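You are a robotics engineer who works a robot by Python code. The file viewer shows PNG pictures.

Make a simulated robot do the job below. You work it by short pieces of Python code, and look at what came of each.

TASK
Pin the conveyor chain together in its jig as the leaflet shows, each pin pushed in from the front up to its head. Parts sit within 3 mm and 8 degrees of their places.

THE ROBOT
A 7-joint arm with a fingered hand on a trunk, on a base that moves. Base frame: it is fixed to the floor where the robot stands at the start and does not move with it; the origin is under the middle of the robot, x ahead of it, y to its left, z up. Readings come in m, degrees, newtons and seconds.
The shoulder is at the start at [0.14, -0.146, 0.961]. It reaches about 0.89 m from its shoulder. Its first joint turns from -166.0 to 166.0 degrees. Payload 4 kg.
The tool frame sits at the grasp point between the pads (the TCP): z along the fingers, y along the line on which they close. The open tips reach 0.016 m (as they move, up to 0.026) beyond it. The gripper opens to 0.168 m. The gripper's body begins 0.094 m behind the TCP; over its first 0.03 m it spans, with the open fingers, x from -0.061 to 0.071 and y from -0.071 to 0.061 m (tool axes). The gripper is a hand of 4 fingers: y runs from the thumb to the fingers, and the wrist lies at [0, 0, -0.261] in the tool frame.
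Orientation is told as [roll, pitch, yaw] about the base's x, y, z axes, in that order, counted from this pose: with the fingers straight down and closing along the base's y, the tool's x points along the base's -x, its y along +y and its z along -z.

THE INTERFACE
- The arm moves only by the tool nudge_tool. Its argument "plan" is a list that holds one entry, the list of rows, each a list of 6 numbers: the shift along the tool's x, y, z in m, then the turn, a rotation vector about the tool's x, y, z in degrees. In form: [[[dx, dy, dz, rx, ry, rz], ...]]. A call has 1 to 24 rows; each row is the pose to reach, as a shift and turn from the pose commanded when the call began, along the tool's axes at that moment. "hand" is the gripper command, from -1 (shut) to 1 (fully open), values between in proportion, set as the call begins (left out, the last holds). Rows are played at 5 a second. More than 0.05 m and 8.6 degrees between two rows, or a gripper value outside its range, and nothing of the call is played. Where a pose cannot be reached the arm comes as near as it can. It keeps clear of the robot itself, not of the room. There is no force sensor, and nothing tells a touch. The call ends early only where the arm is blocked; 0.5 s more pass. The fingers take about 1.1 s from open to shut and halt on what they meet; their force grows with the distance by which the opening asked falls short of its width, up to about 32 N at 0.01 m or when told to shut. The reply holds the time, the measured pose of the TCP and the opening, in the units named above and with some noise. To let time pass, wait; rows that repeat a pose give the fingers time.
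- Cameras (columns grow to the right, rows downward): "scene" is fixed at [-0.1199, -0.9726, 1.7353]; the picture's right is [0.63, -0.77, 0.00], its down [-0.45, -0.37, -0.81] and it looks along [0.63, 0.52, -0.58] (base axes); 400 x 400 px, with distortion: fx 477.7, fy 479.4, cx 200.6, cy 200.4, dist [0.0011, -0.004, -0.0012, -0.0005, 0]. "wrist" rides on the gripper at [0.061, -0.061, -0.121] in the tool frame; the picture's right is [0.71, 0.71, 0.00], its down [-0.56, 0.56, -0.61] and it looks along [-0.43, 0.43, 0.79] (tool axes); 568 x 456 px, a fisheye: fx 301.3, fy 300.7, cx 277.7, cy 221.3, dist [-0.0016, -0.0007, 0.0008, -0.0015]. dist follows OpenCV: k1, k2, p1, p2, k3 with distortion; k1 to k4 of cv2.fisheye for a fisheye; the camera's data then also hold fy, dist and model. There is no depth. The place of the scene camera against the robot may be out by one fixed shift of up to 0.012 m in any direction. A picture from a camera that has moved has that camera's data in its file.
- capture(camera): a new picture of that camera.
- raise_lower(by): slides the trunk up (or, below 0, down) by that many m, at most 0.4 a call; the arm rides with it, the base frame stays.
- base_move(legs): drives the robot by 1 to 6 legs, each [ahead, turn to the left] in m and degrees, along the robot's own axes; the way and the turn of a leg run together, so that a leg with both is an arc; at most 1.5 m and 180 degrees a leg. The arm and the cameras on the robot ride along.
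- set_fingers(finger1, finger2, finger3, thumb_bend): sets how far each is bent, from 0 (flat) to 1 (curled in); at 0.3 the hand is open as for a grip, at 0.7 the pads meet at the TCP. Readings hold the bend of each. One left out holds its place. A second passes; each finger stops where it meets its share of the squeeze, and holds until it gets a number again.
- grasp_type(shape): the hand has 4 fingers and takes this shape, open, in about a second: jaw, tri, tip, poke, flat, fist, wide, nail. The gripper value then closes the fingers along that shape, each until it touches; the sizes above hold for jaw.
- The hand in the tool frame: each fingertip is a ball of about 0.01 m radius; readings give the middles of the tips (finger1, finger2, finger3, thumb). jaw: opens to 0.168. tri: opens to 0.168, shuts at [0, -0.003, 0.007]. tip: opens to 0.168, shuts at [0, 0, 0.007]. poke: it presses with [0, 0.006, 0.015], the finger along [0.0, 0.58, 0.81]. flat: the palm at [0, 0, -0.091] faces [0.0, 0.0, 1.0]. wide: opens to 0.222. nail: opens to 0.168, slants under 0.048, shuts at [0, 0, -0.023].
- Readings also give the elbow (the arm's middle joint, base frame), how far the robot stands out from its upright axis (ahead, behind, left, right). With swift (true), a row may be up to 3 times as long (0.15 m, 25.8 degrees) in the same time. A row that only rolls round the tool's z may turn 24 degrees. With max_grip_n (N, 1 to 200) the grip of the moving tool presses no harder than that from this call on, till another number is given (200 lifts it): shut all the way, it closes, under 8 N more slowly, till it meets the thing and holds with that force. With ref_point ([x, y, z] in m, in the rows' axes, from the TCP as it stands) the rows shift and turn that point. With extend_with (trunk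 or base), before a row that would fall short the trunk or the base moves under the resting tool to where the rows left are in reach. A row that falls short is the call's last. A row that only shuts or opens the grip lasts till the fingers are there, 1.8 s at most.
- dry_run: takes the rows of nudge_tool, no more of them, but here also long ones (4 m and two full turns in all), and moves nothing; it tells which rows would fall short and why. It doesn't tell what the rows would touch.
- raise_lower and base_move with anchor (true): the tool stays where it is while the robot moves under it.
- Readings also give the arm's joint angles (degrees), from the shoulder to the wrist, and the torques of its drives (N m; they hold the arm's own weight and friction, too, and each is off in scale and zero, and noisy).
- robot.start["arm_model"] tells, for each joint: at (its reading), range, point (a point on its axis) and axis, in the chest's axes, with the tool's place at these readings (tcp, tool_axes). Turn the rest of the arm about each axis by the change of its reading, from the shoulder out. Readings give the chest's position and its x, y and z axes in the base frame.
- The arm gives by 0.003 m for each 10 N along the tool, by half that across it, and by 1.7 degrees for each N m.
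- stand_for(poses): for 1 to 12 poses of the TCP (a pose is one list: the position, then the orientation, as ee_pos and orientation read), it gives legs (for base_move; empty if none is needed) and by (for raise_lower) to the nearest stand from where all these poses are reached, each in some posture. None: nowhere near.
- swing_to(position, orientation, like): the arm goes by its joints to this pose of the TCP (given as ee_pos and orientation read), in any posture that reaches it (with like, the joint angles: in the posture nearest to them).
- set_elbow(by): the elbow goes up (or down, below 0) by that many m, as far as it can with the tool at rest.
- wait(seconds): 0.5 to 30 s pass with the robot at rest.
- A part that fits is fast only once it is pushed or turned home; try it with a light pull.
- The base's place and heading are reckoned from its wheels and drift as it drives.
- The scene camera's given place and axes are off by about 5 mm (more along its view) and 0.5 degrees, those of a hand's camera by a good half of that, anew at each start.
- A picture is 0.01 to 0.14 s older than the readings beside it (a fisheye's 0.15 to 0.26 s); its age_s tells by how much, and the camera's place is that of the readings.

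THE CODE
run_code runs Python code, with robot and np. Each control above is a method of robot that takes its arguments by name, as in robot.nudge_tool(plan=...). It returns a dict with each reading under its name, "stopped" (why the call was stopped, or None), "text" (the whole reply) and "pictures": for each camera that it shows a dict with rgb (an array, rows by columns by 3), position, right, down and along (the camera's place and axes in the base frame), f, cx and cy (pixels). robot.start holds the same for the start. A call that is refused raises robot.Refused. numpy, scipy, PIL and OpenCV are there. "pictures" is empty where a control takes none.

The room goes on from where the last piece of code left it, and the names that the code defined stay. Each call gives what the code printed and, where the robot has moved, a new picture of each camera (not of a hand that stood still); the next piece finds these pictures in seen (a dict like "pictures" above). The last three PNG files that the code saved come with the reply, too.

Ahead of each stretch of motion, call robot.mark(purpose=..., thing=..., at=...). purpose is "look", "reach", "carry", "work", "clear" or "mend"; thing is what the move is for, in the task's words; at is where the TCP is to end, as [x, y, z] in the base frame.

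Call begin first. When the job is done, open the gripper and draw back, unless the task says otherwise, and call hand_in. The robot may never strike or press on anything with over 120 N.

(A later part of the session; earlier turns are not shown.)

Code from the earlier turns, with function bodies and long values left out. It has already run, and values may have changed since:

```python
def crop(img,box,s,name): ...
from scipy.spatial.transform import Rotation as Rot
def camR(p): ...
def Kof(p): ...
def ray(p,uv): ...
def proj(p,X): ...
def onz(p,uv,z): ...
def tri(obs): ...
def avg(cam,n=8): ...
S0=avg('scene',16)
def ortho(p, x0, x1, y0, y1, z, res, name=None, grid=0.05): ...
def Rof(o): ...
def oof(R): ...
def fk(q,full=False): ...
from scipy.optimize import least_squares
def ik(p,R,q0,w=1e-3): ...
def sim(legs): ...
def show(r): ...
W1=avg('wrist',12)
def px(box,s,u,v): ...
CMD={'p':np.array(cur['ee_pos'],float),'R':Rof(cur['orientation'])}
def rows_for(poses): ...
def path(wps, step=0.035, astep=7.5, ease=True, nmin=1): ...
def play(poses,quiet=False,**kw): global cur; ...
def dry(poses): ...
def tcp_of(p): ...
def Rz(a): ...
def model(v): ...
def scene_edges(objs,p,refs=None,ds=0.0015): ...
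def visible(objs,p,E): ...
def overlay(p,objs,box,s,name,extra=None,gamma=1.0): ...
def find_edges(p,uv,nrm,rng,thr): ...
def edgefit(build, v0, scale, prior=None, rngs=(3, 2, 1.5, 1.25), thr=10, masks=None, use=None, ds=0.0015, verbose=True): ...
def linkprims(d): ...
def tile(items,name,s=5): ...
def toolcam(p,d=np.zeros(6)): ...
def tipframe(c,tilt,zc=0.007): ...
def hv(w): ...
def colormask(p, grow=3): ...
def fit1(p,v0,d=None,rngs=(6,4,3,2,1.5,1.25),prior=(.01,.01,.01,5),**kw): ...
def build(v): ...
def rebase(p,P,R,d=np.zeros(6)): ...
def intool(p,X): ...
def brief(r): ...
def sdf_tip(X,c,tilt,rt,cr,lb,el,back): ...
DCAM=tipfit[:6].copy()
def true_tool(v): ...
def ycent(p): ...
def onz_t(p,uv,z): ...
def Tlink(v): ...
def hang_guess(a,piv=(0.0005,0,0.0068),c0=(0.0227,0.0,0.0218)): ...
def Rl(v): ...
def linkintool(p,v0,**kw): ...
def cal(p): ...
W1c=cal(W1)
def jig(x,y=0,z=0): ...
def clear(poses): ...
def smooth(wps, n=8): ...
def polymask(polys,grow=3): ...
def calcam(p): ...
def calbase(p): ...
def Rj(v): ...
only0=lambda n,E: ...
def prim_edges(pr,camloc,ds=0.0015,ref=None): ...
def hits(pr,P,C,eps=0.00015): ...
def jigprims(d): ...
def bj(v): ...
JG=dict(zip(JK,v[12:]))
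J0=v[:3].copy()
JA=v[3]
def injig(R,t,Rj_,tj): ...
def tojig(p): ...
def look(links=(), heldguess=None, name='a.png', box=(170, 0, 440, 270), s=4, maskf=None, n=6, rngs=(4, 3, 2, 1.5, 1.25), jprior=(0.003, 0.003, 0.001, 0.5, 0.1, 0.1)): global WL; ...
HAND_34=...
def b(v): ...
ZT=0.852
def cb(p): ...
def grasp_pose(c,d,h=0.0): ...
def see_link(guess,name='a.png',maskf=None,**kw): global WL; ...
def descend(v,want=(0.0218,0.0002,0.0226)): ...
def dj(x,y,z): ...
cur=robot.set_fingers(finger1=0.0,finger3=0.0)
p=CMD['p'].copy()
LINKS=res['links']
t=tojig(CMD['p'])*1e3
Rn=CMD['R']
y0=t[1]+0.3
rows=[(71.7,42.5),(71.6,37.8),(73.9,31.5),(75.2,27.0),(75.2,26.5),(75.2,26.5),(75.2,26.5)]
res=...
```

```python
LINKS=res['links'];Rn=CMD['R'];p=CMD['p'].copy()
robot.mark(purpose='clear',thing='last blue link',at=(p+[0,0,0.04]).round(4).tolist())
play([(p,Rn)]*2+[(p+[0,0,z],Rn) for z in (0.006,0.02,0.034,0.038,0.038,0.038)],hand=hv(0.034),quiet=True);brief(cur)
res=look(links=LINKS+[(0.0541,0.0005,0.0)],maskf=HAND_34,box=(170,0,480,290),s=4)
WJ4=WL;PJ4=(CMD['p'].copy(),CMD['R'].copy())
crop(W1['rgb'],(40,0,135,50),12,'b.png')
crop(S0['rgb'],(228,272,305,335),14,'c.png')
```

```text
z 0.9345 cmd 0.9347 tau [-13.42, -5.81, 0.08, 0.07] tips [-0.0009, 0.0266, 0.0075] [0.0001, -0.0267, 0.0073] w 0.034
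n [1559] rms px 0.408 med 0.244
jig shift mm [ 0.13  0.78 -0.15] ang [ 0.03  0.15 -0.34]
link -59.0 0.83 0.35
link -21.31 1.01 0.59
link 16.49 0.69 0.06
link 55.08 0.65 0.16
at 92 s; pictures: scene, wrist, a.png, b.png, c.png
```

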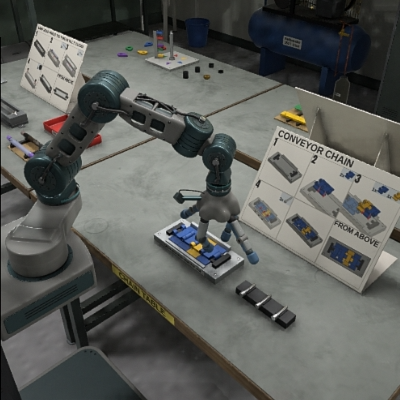

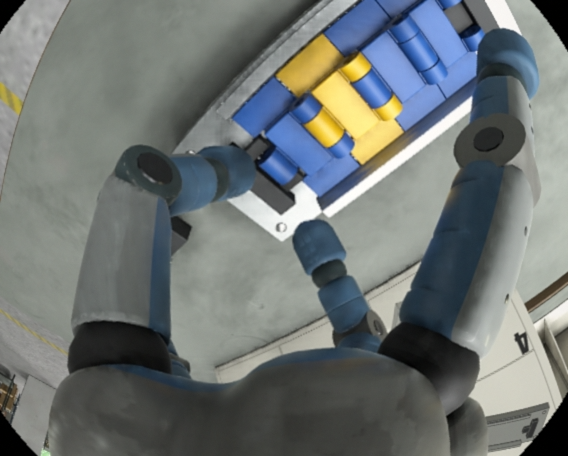

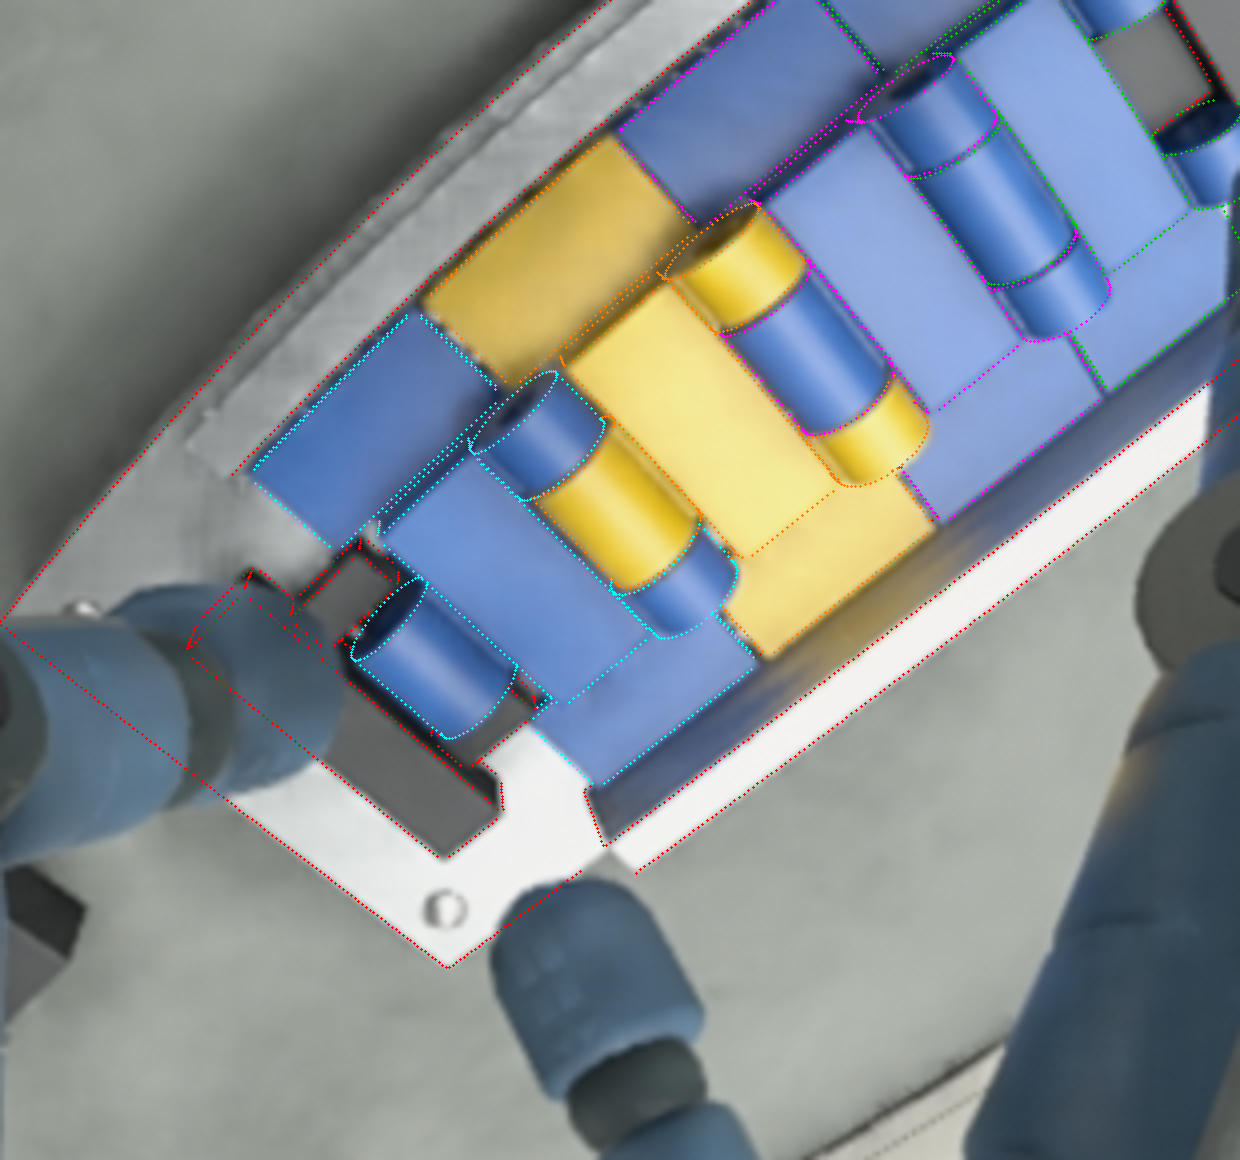

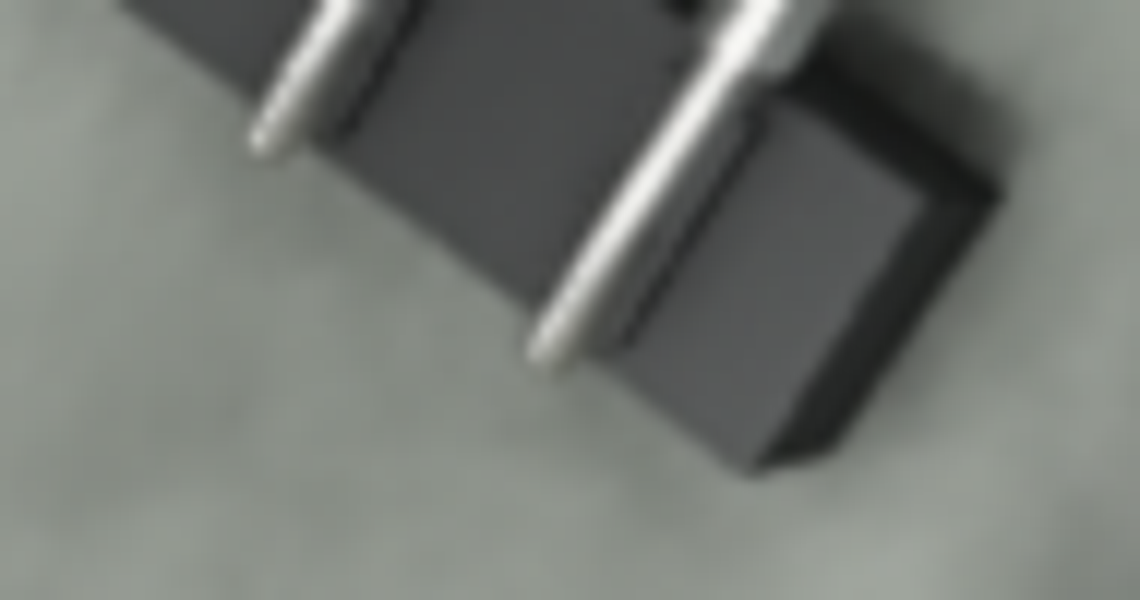

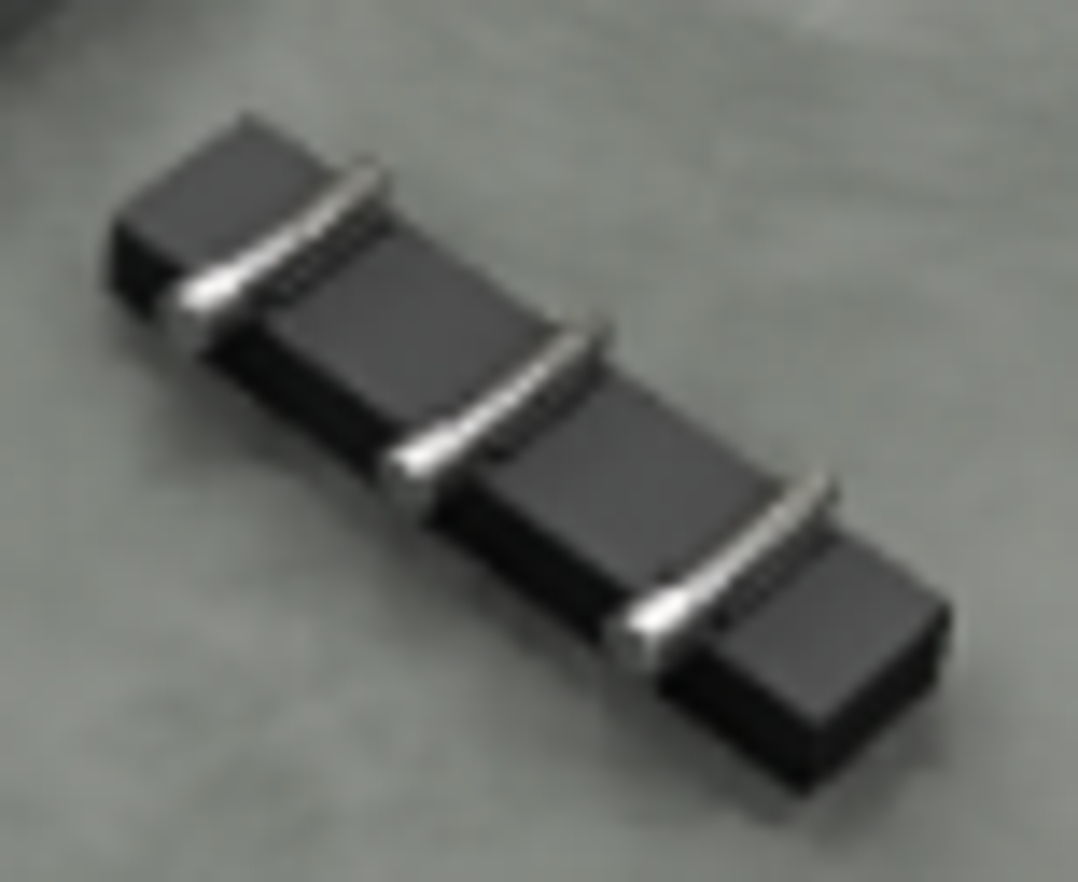

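```python
LINKS=res['links'];J0=J0+np.array([0,0,-0.0005])
def scam(v,p=None):
    q=dict(p or S0);q['position']=S0['position']+v[:3];A=camR(S0)@Rot.from_rotvec(np.radians(v[3:6])).as_matrix().T;q['right'],q['down'],q['along']=A;return q
S0.pop('sm',None)
def b(v):
    q=scam(v);return [(q,[(Rz(JA),J0,jigprims(JG))])]
vs=edgefit(b,np.zeros(6),[.001]*3+[.1]*3,prior=[.006]*3+[.4]*3,rngs=(4,3,2,1.5),ds=0.003);print(vs)
Sc=scam(vs);overlay(Sc,b(vs)[0][1],(148,212,250,290),10,'a.png')
P=lambda u,v:px((228,272),14,u,v)
top=[P(248,117),P(118,218),P(815,722),P(950,605)]
print('bottom corner',onz(Sc,[P(805,797),P(110,290)],ZT))
for h in(0.016,0.018,0.02):print(h,[ (tojig(x)*1e3).round(1) for x in onz(Sc,top,ZT+h)])
for h in(0.022,):
    print('heads',[ (tojig(x)*1e3).round(1) for x in onz(Sc,[P(182,322),P(405,482),P(630,648)],ZT+h)])
    print('tips',[ (tojig(x)*1e3).round(1) for x in onz(Sc,[P(378,172),P(600,328),P(828,485)],ZT+h)])
print(tri([(Sc,P(248,117)),(W1c,px((40,0),12,752,472))]))
```

```text
n [596] rms px 0.453 med 0.146
[ 0.0093 -0.0006  0.003   0.1244  0.3551 -0.124 ]
bottom corner [[ 0.5725 -0.6634  0.852 ]
 [ 0.5925 -0.5075  0.852 ]]
0.016 [array([179. ,  -0.2,  -1.7]), array([179.8, -35.4,  -1.7]), array([336.4, -35.7,  -1.7]), array([336.6,   0.2,  -1.7])]
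0.018 [array([180.3,  -1.7,   0.3]), array([181. , -36.9,   0.3]), array([337.3, -37.1,   0.3]), array([337.5,  -1.4,   0.3])]
0.02 [array([181.6,  -3.3,   2.3]), array([182.3, -38.3,   2.3]), array([338.2, -38.6,   2.3]), array([338.4,  -3. ,   2.3])]
heads [array([208.2, -49.9,   4.3]), array([259. , -49.5,   4.3]), array([308.4, -49.9,   4.3])]
tips [array([208. ,   1.8,   4.3]), array([259.4,   1.4,   4.3]), array([309.1,   1.6,   4.3])]
(array([ 0.6272, -0.5123,  0.8711]), [array([-0.,  0.]), array([ 0., -0.])])
at 92 s; pictures: a.png
```

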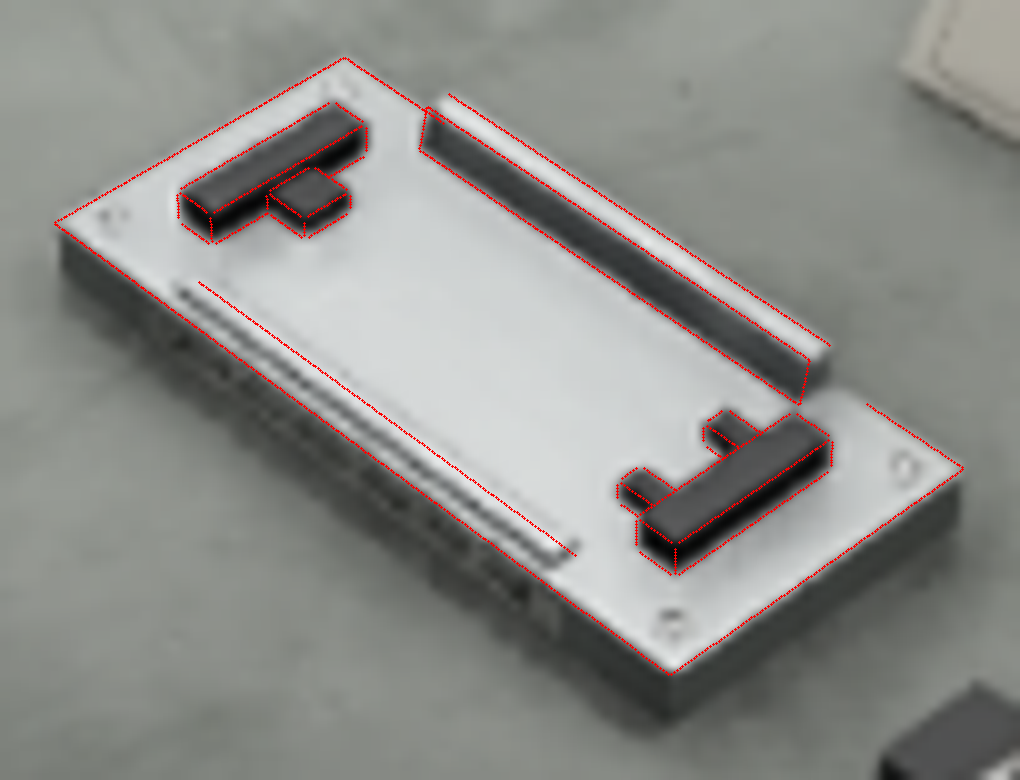

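```python
RP=Rof([0,0,JA+90])
g=jig(0.208,-0.046,0.045)
pp=path(smooth([(jig(0.12,-0.03,0.085),Rof([0,0,-70])),(jig(0.195,-0.046,0.075),Rof([0,0,-15])),(g,RP)]),step=0.035,astep=7.5);pp+=[pp[-1]]*2
print(len(pp),clear(pp));t=robot.dry_run(plan=[rows_for(pp)])['text'];print(t)
assert t.startswith('every') and clear(pp)>0.03
robot.mark(purpose='reach',thing='first pin',at=jig(0.208,-0.046,0.016).round(4).tolist())
play(pp,hand=hv(0.034))
WP1=avg('wrist',10);PP1=(CMD['p'].copy(),CMD['R'].copy())
crop(WP1['rgb'],(130,90,370,300),5,'a.png')
```

```text
15 0.112
every row is in reach
fingertips at the last pose, as now bent (base frame): [[0.458, -0.517, 0.929], [0.584, -0.507, 0.909], [0.704, -0.549, 0.929], [0.577, -0.56, 0.909]]
{'stopped': None, 'clock': 94.6, 'ee_pos': [0.5806, -0.5344, 0.9173], 'orientation': [0.3, -0.1, -7.5], 'grip_width': 0.034, 'bend': [0.05, 0.62, 0.04, 0.62], 'fingertips': [[0.1239, -0.0004, -0.0128], [-0.0009, 0.0266, 0.0075], [-0.124, -0.0002, -0.0136], [0.0001, -0.0267, 0.0073]], 'joint angles': [-21.9, 91.6, 43.4, 72.6, -0.1, 64.3, -159.2], 'joint torques': [-0.54, 0.76, -16.03, -5.54, 0.11, -0.08, 0.11], 'robot x, y, heading': [0.2514, -0.1009, -7.2], 'chest position': [0.2529, -0.1028, 1.1046], 'trunk travel left (down, up)': [-0.585, 0.005]}
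cmd [ 0.5806 -0.5336  0.9147] [ 0.    0.   -7.34] err mm [-0.  -0.8  2.6]
at 95 s; pictures: scene, wrist, a.png
```

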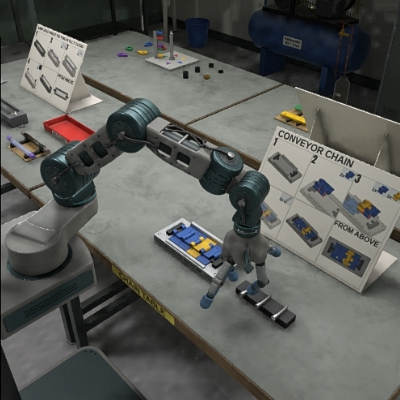

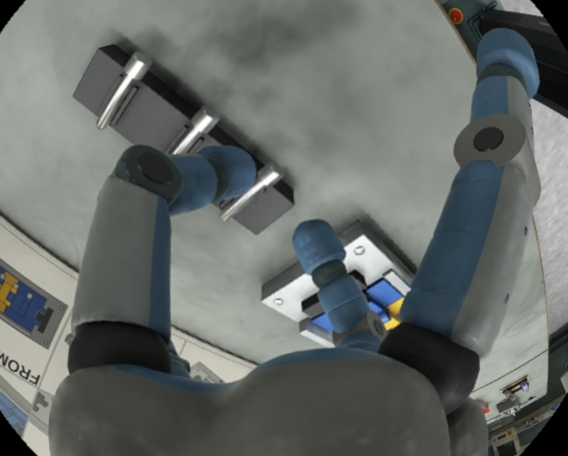

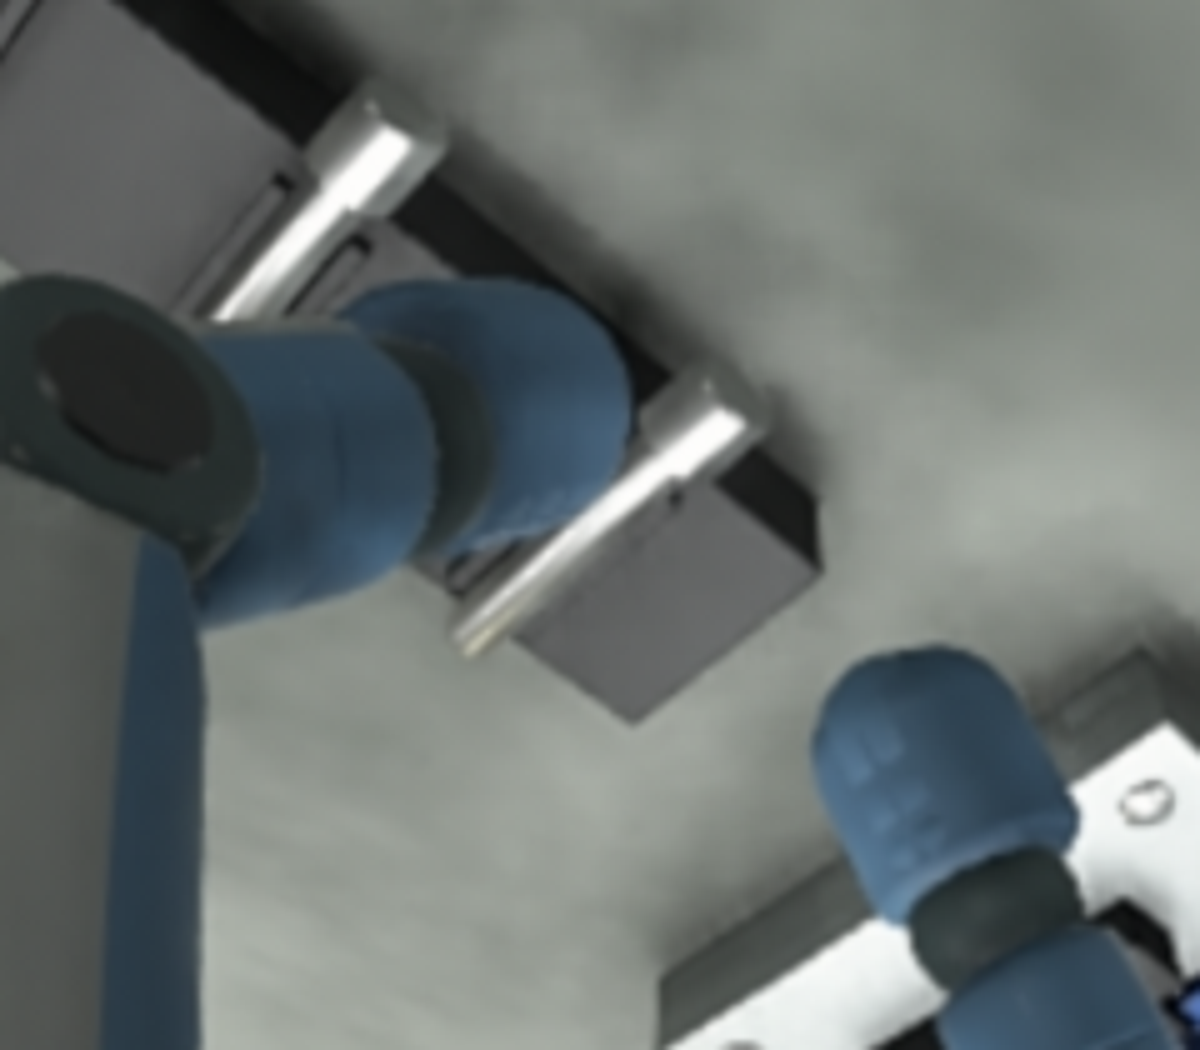

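```python
crop(255*(WP1['rgb']/255)**0.7,(65,35,175,145),10,'b.png')
P_,R_=tcp_of(WP1);print(P_,oof(R_),CMD['p'])
qp=rebase(WP1,*PP1,DCAM);qp['mask']=colormask(WP1)|HAND_34
PN=dict(rh=.005,lh=.011,rs=.003,ls=.042)
def pinprims(d=None):
    d=d or PN  # local y along the pin, origin under the head (shoulder)
    return [('c',(0,0),d['rh'],-d['lh'],0),('c',(0,0),d['rs'],0,d['ls'])]
def b(v):
    R=Rj(v[:6]);t=np.array(v[:3]);L,Wd,H,rh,lh,rs,ls,zp,sp=v[6:15]
    d=dict(rh=rh,lh=lh,rs=rs,ls=ls)
    o=[(R,t,[('b',(-L,-Wd,-H),(L,Wd,0))])]+[(R,t+R@np.array([i*sp+v[15+2*k],v[16+2*k],zp]),pinprims(d)) for k,i in enumerate((-1,0,1))]
    return [(qp,o)]
c=jig(0.2595,-0.0195,0.001)
v0=[*c,JA,0,0,.078,.018,.019,.005,.011,.003,.042,.003,.05]+[0,-0.019]*3
overlay(qp,b(np.array(v0))[0][1],(65,35,305,245),5,'c.png',gamma=0.7)
v=edgefit(b,v0,[.001]*3+[1]*3+[.001]*15,prior=[.005,.005,.001,2,.2,.2]+[.003]*3+[.001,.002,.0005,.003,.001,.002]+[.0003,.002]*3,rngs=(5,4,3,2,1.5,1.25),thr=6,ds=0.001)
print(tojig(v[:3])*1e3,v[3:6],(v[6:]*1e3).round(2))
overlay(qp,b(v)[0][1],(65,35,305,245),5,'a.png',gamma=0.7);vR=v.copy()
```

```text
[ 0.5799 -0.5345  0.9144] [ 0.2624  0.0704 -7.4473] [ 0.5806 -0.5336  0.9147]
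n [635] rms px 0.248 med 0.112
[261.2207 -19.3403   1.034 ] [-97.0508  -0.3152  -0.3772] [ 78.7   18.25  20.24   5.17  10.55   3.04  39.4    2.9   49.26  -0.05 -19.59  -0.88 -19.82  -0.06 -19.93]
at 95 s; pictures: b.png, c.png, a.png
```

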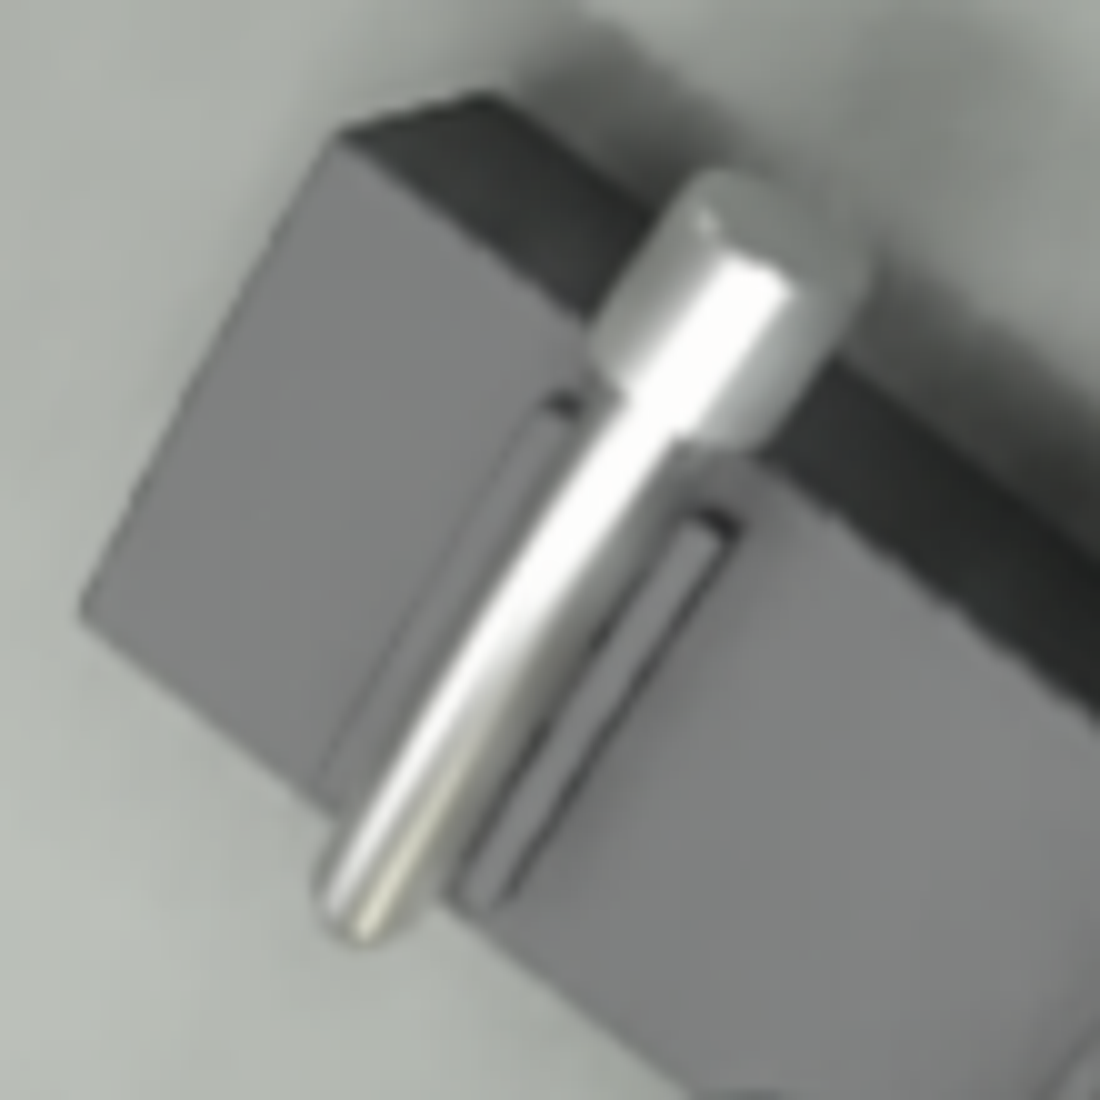

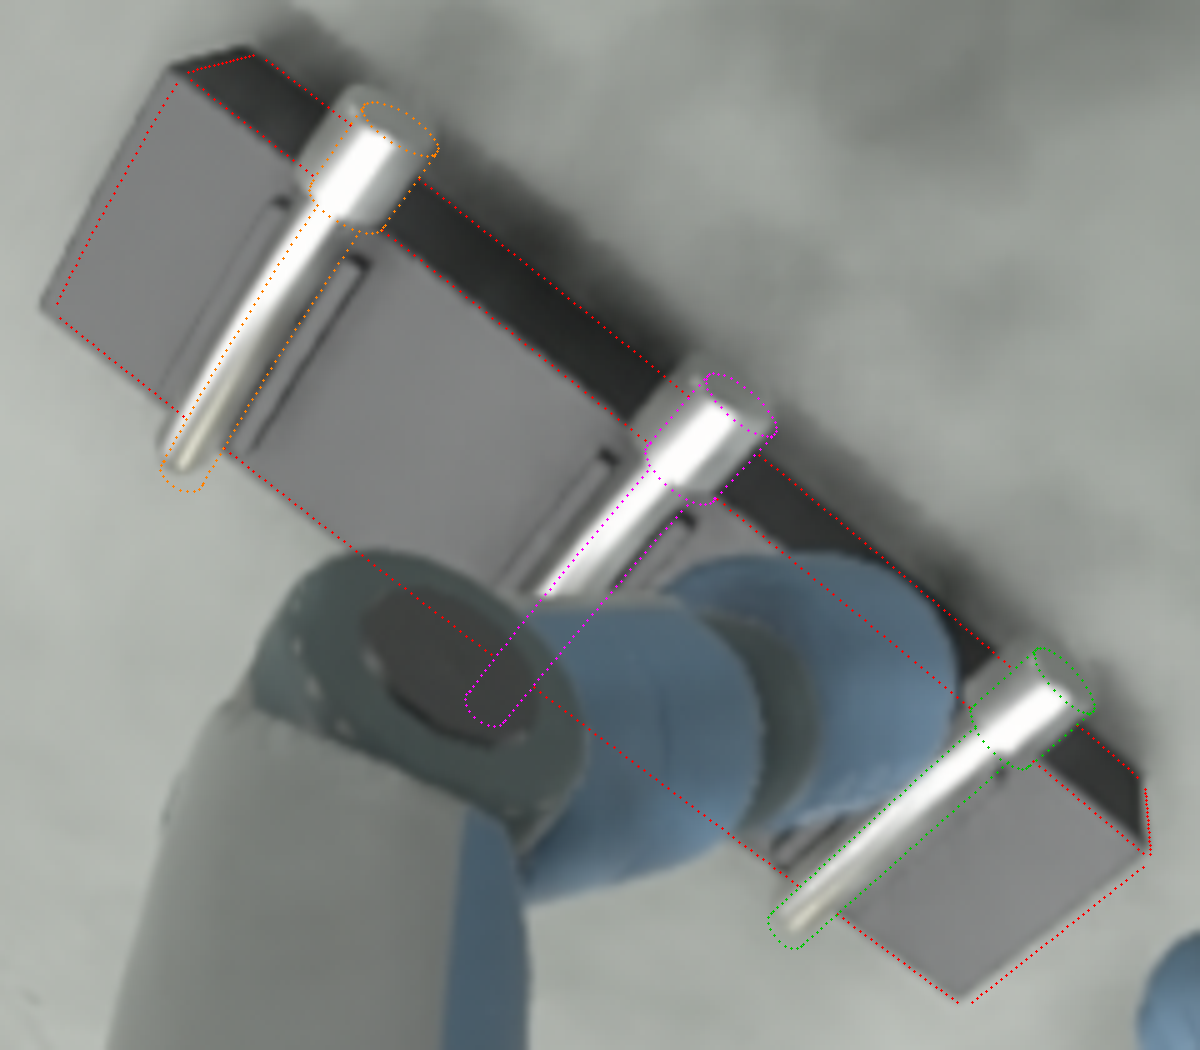

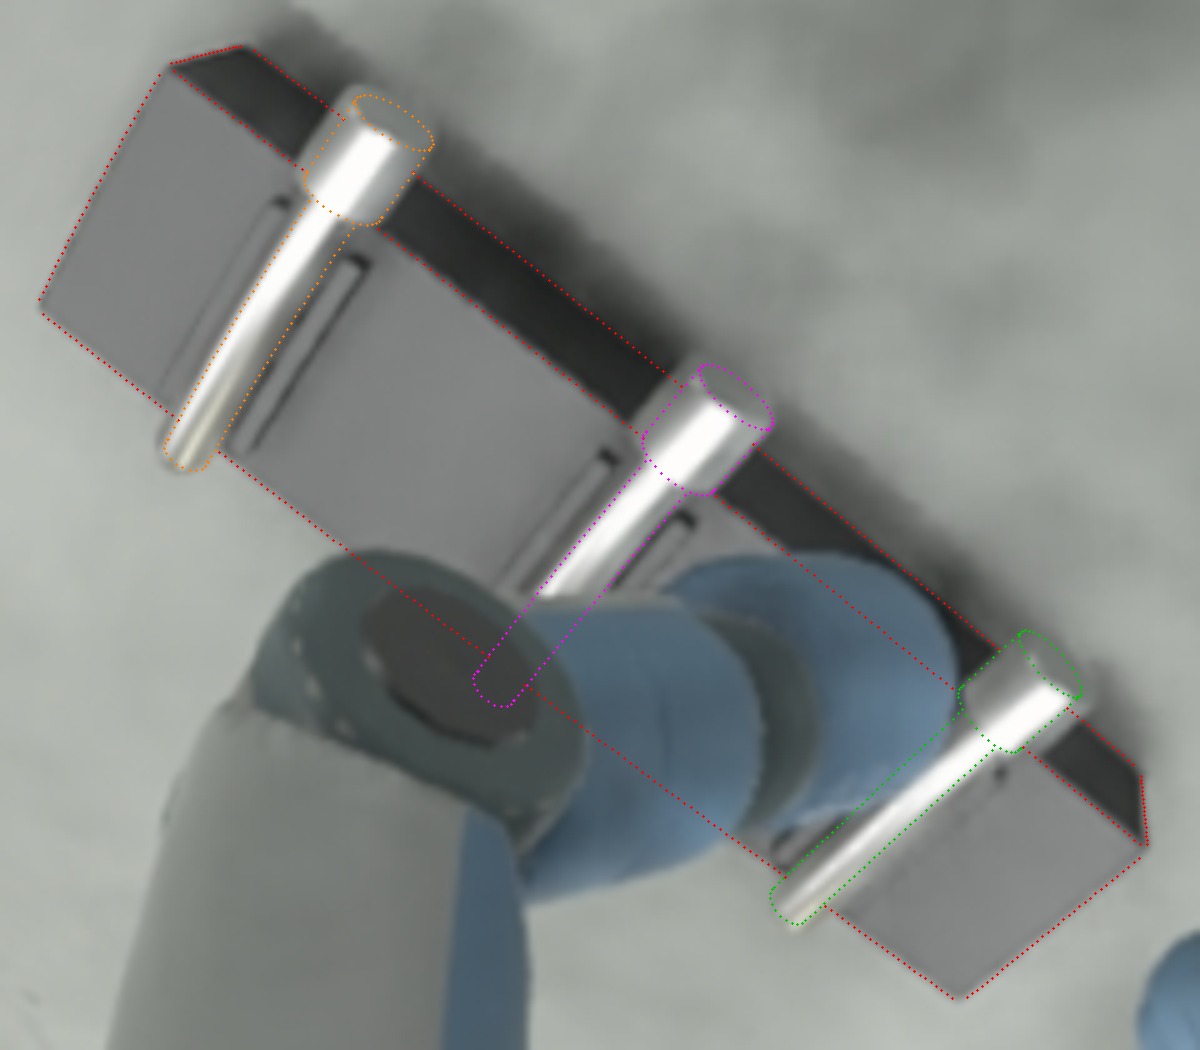

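```python
def pinprims(d=None):
    d=d or PN
    return [('c',(0,0),d['rh'],-d['lh'],0),('c',(0,0),d['rs'],0,d['ls']-0.003),('c',(0,0),d['rs']*0.6,d['ls']-0.0032,d['ls'])]
Rr=Rj(vR[:6]);tr=vR[:3]
def sdf_pin(X,o,R,d):
    L=(X-o)@R;rho=np.hypot(L[...,0],L[...,2]);y=L[...,1]
    def cyl(r,a,b):
        u=rho-r;w=np.maximum(a-y,y-b);return np.hypot(np.maximum(u,0),np.maximum(w,0))+np.minimum(np.maximum(u,w),0)
    tap=np.clip((y-(d['ls']-0.003))/0.003,0,1)*0.4*d['rs']
    return np.minimum(cyl(d['rh'],-d['lh'],0),cyl(d['rs']-tap,-0.001,d['ls']))
def raymin(q,uv,fn,t0=0.1,t1=0.26):
    d=ray(q,uv);T=np.linspace(t0,t1,1601);return fn(q['position']+d[:,None,:]*T[None,:,None]).min(1)
p3=[px((65,35),10,*u) for u in [(680,205),(610,305),(722,166),(775,178),(830,215),(866,262),(835,330),(790,400),(745,452),(690,450),(590,365),(325,850),(315,895),(335,935),(370,948),(410,930),(440,890)]]
p1=[px((130,90),5,*u) for u in [(655,402),(680,372),(705,360),(740,378),(765,415),(748,452),(720,478),(452,625),(452,642),(470,659),(495,650),(510,640),(575,515)]]
def f(u):
    d=dict(rh=u[0],lh=u[1],rs=u[2],ls=u[3]);r=[]
    for pts,(x,y) in((p3,u[4:6]),(p1,u[6:8])):
        r.append(raymin(qp,pts,lambda X:sdf_pin(X,tr+Rr@np.array([x,y,u[2]]),Rr,d))*1e3)
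    return np.concatenate(r)
s=least_squares(f,[.006,.0105,.0035,.041,.05,-.0195,-.05,-.0195],x_scale=.001,loss='soft_l1',f_scale=.3,diff_step=1e-3);print(s.x*1e3,s.fun.round(1))
PN=dict(rh=s.x[0],lh=s.x[1],rs=s.x[2],ls=s.x[3]);uP=s.x
o=[(Rr,tr+Rr@np.array([x,y,PN['rs']]),pinprims()) for x,y in(uP[4:6],uP[6:8],(uP[4:6]+uP[6:8])/2)]
overlay(qp,o,(65,35,305,245),5,'a.png',gamma=0.7)
for R,t,_ in o: print('shoulder in jig',tojig(t)*1e3,'in tool',PP1[1].T@(t-PP1[0])*1e3)
```

```text
[  5.9098  11.281    3.5906  41.0614  49.7663 -20.0762 -50.6445 -19.3565] [-0.2 -0.   0.   0.2  0.1 -0.1 -0.2  0.1  0.  -0.8 -0.   0.2  0.3 -0.1  0.1  0.4  0.4  0.1  0.7 -0.2 -0.1 -0.3  0.   0.2  0.  -0.4 -0.2 -0.3  0.1
 -1.1]
shoulder in jig [311.0706 -39.1921   4.7113] in tool [  -6.8079 -103.0706   40.2887]
shoulder in jig [210.6586 -38.9759   4.2494] in tool [-7.0241 -2.6586 40.7506]
shoulder in jig [260.8646 -39.084    4.4803] in tool [ -6.916  -52.8646  40.5197]
at 95 s; pictures: a.png
```

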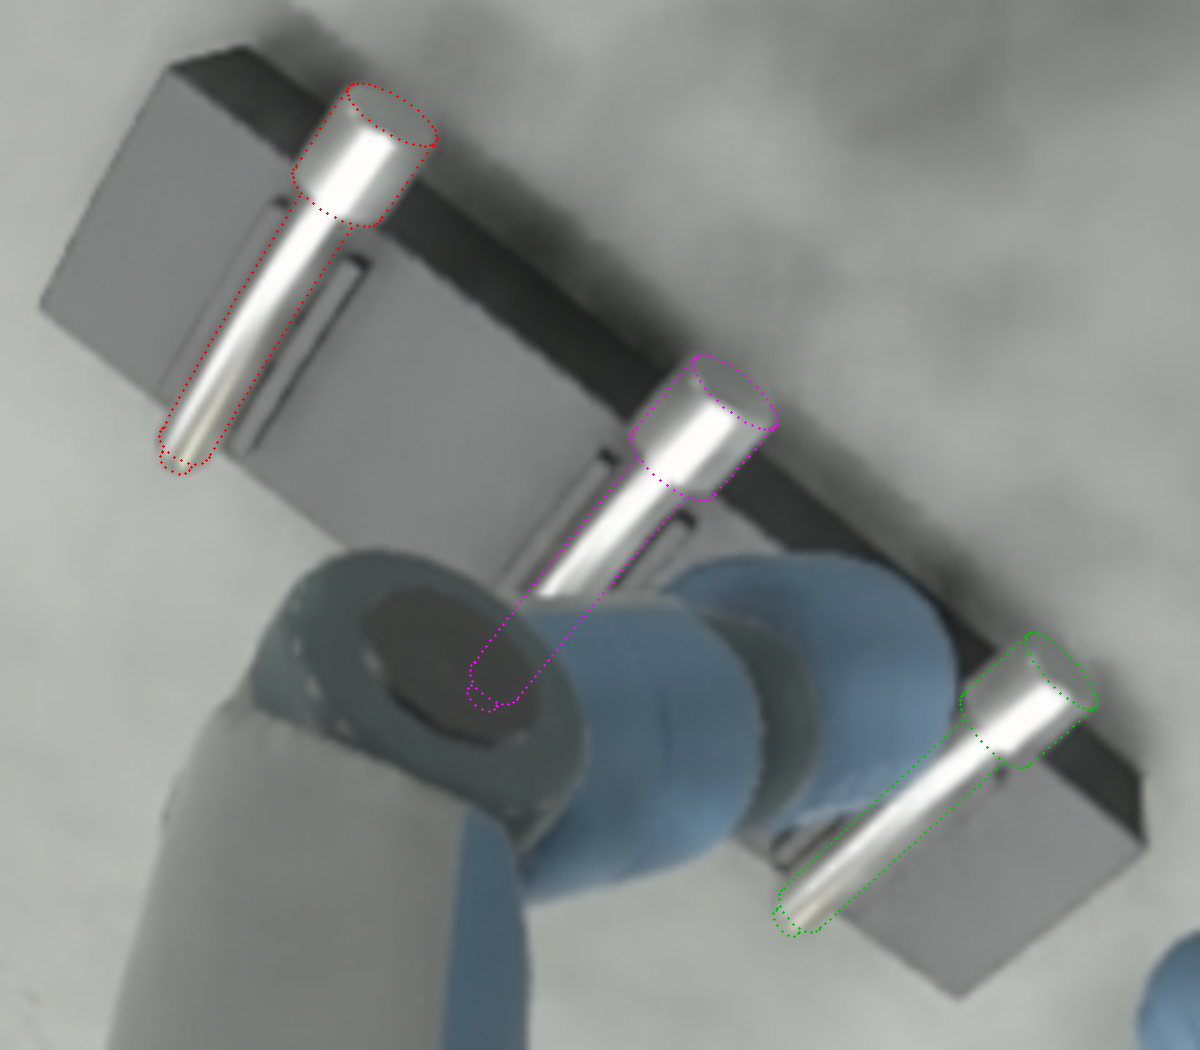

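```python
PINS=[np.array([210.66,-39.0,4.4]),np.array([260.9,-39.1,4.6]),np.array([311.1,-39.2,4.8])]
RP=Rof([0,0,-97.05+90])
def pin_tcp(sh,want): return jig(*(sh*1e-3))-RP@(np.array(want)*1e-3)
g=pin_tcp(PINS[0],(-8.3,0,12.5));p=CMD['p'].copy()
play([(g+(p-g)*[max(0,2*f-1),max(0,2*f-1),f],RP) for f in (0.75,0.42,0.14,0,0,0)],hand=hv(0.026),quiet=True);brief(cur);print(cur['chest position'])
def see_rack(name='a.png',pins=(0,1,2),maskf=None):
    global WL
    W=avg('wrist',8);WL=W;q=rebase(W,CMD['p'],CMD['R'],DCAM);q['mask']=colormask(W)|(HAND_34 if maskf is None else maskf)
    L,Wd,H=vR[6:9];offs=[np.array([x,y,PN['rs']]) for x,y in(uP[6:8],(uP[4:6]+uP[6:8])/2,uP[4:6])]
    def b(v):
        R=Rj(v);t=np.array(v[:3]);return [(q,[(R,t,[('b',(-L,-Wd,-H),(L,Wd,0))])]+[(R,t+R@offs[k],pinprims()) for k in pins])]
    v=edgefit(b,vR[:6],[.001]*3+[1]*3,prior=[.005,.005,.003,1,.2,.2],rngs=(5,4,3,2,1.5,1.25),thr=6,ds=0.001,use=only0)
    o=b(v)[0][1];overlay(q,o,(130,110,340,290),6,name,gamma=0.7)
    print('rack shift',(Rz(JA).T@(v[:3]-vR[:3])*1e3).round(2),(v[3:]-vR[3:6]).round(2))
    sh=[CMD['R'].T@(t-CMD['p'])*1e3 for R,t,_ in o[1:]];print('shoulders in tool',np.round(sh,2));return sh
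sh=see_rack()
```

```text
z 0.8873 cmd 0.8866 tau [-16.3, -5.73, 0.1, 0.01] tips [-0.0007, 0.022, 0.0065] [-0.0005, -0.0219, 0.0067] w 0.0254
[0.2518, -0.1029, 1.1008]
n [271] rms px 0.132 med 0.064
rack shift [ 0.42 -0.29 -0.53] [-0.02  0.24  0.11]
shoulders in tool [[  -8.05   -0.43   12.93]
 [  -7.68  -50.64   12.89]
 [  -7.3  -100.84   12.86]]
at 96 s; pictures: scene, wrist, a.png
```

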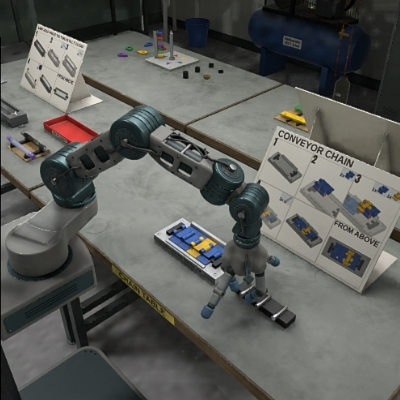

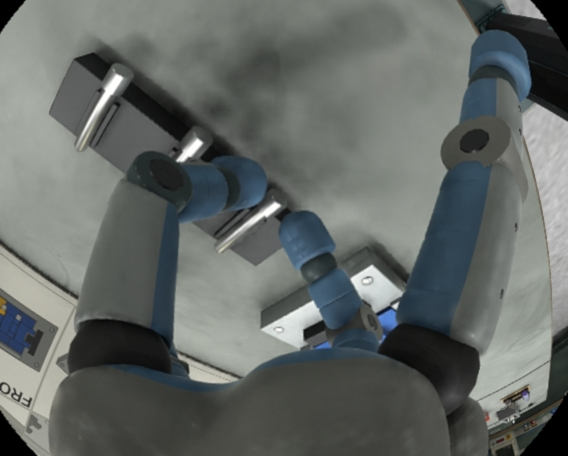

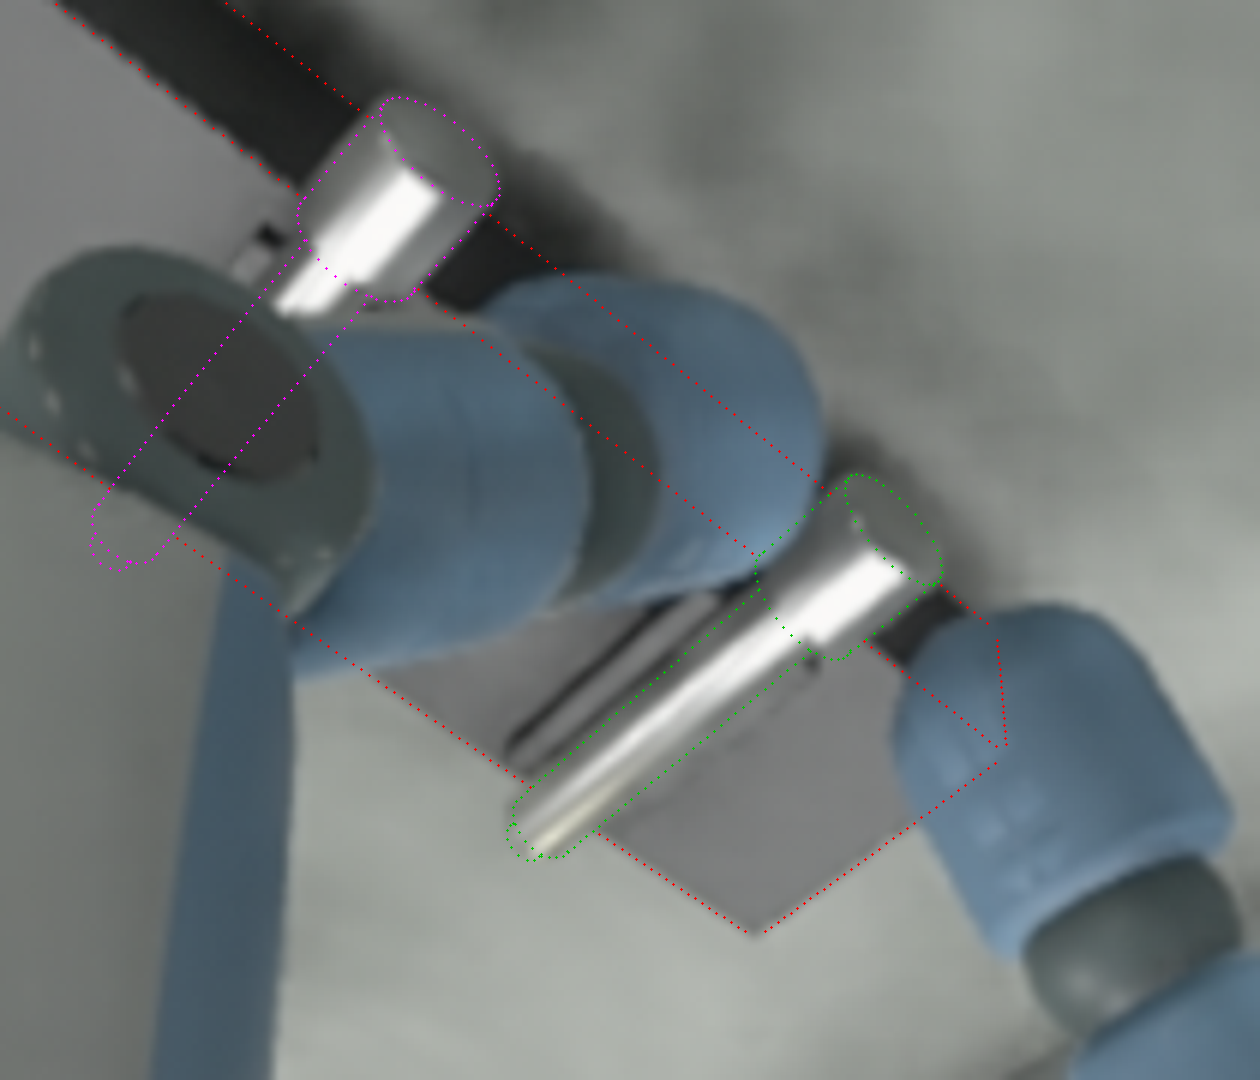

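```python
g=CMD['p']+RP@((sh[0]-np.array([-7.4,0.2,10.5]))*1e-3)
play([(g,RP)],quiet=True)
play([(g,RP)]*2,hand=-1,quiet=True);brief(cur);print(cur['bend'])
WG=avg('wrist',6);crop(255*(WG['rgb']/255)**0.7,(190,150,340,290),8,'b.png')
cur=robot.set_fingers(finger1=0.0,finger3=0.0);brief(cur)
robot.mark(purpose='carry',thing='first pin',at=jig(-0.039,-0.075,0.02).round(4).tolist())
play([(g+[0,0,z],RP) for z in (0.004,0.011,0.017,0.02,0.02,0.02)],quiet=True);brief(cur)
WH=avg('wrist',6);crop(255*(WH['rgb']/255)**0.7,(190,150,340,290),8,'a.png')
```

```text
z 0.887 cmd 0.8842 tau [-15.28, -5.16, -0.26, -0.1] tips [0.0, 0.0074, 0.0049] [-0.0007, -0.0048, 0.0025] w 0.0062
[0.17, 0.72, 0.18, 0.78]
z 0.8874 cmd 0.8842 tau [-14.77, -5.02, -0.33, -0.14] tips [0.0, 0.0074, 0.0049] [-0.0007, -0.0048, 0.0025] w 0.1138
z 0.9049 cmd 0.9042 tau [-15.9, -5.88, 0.07, 0.01] tips [0.0, 0.0074, 0.0049] [-0.0007, -0.0048, 0.0025] w 0.1145
at 100 s; pictures: scene, wrist, b.png, a.png
```

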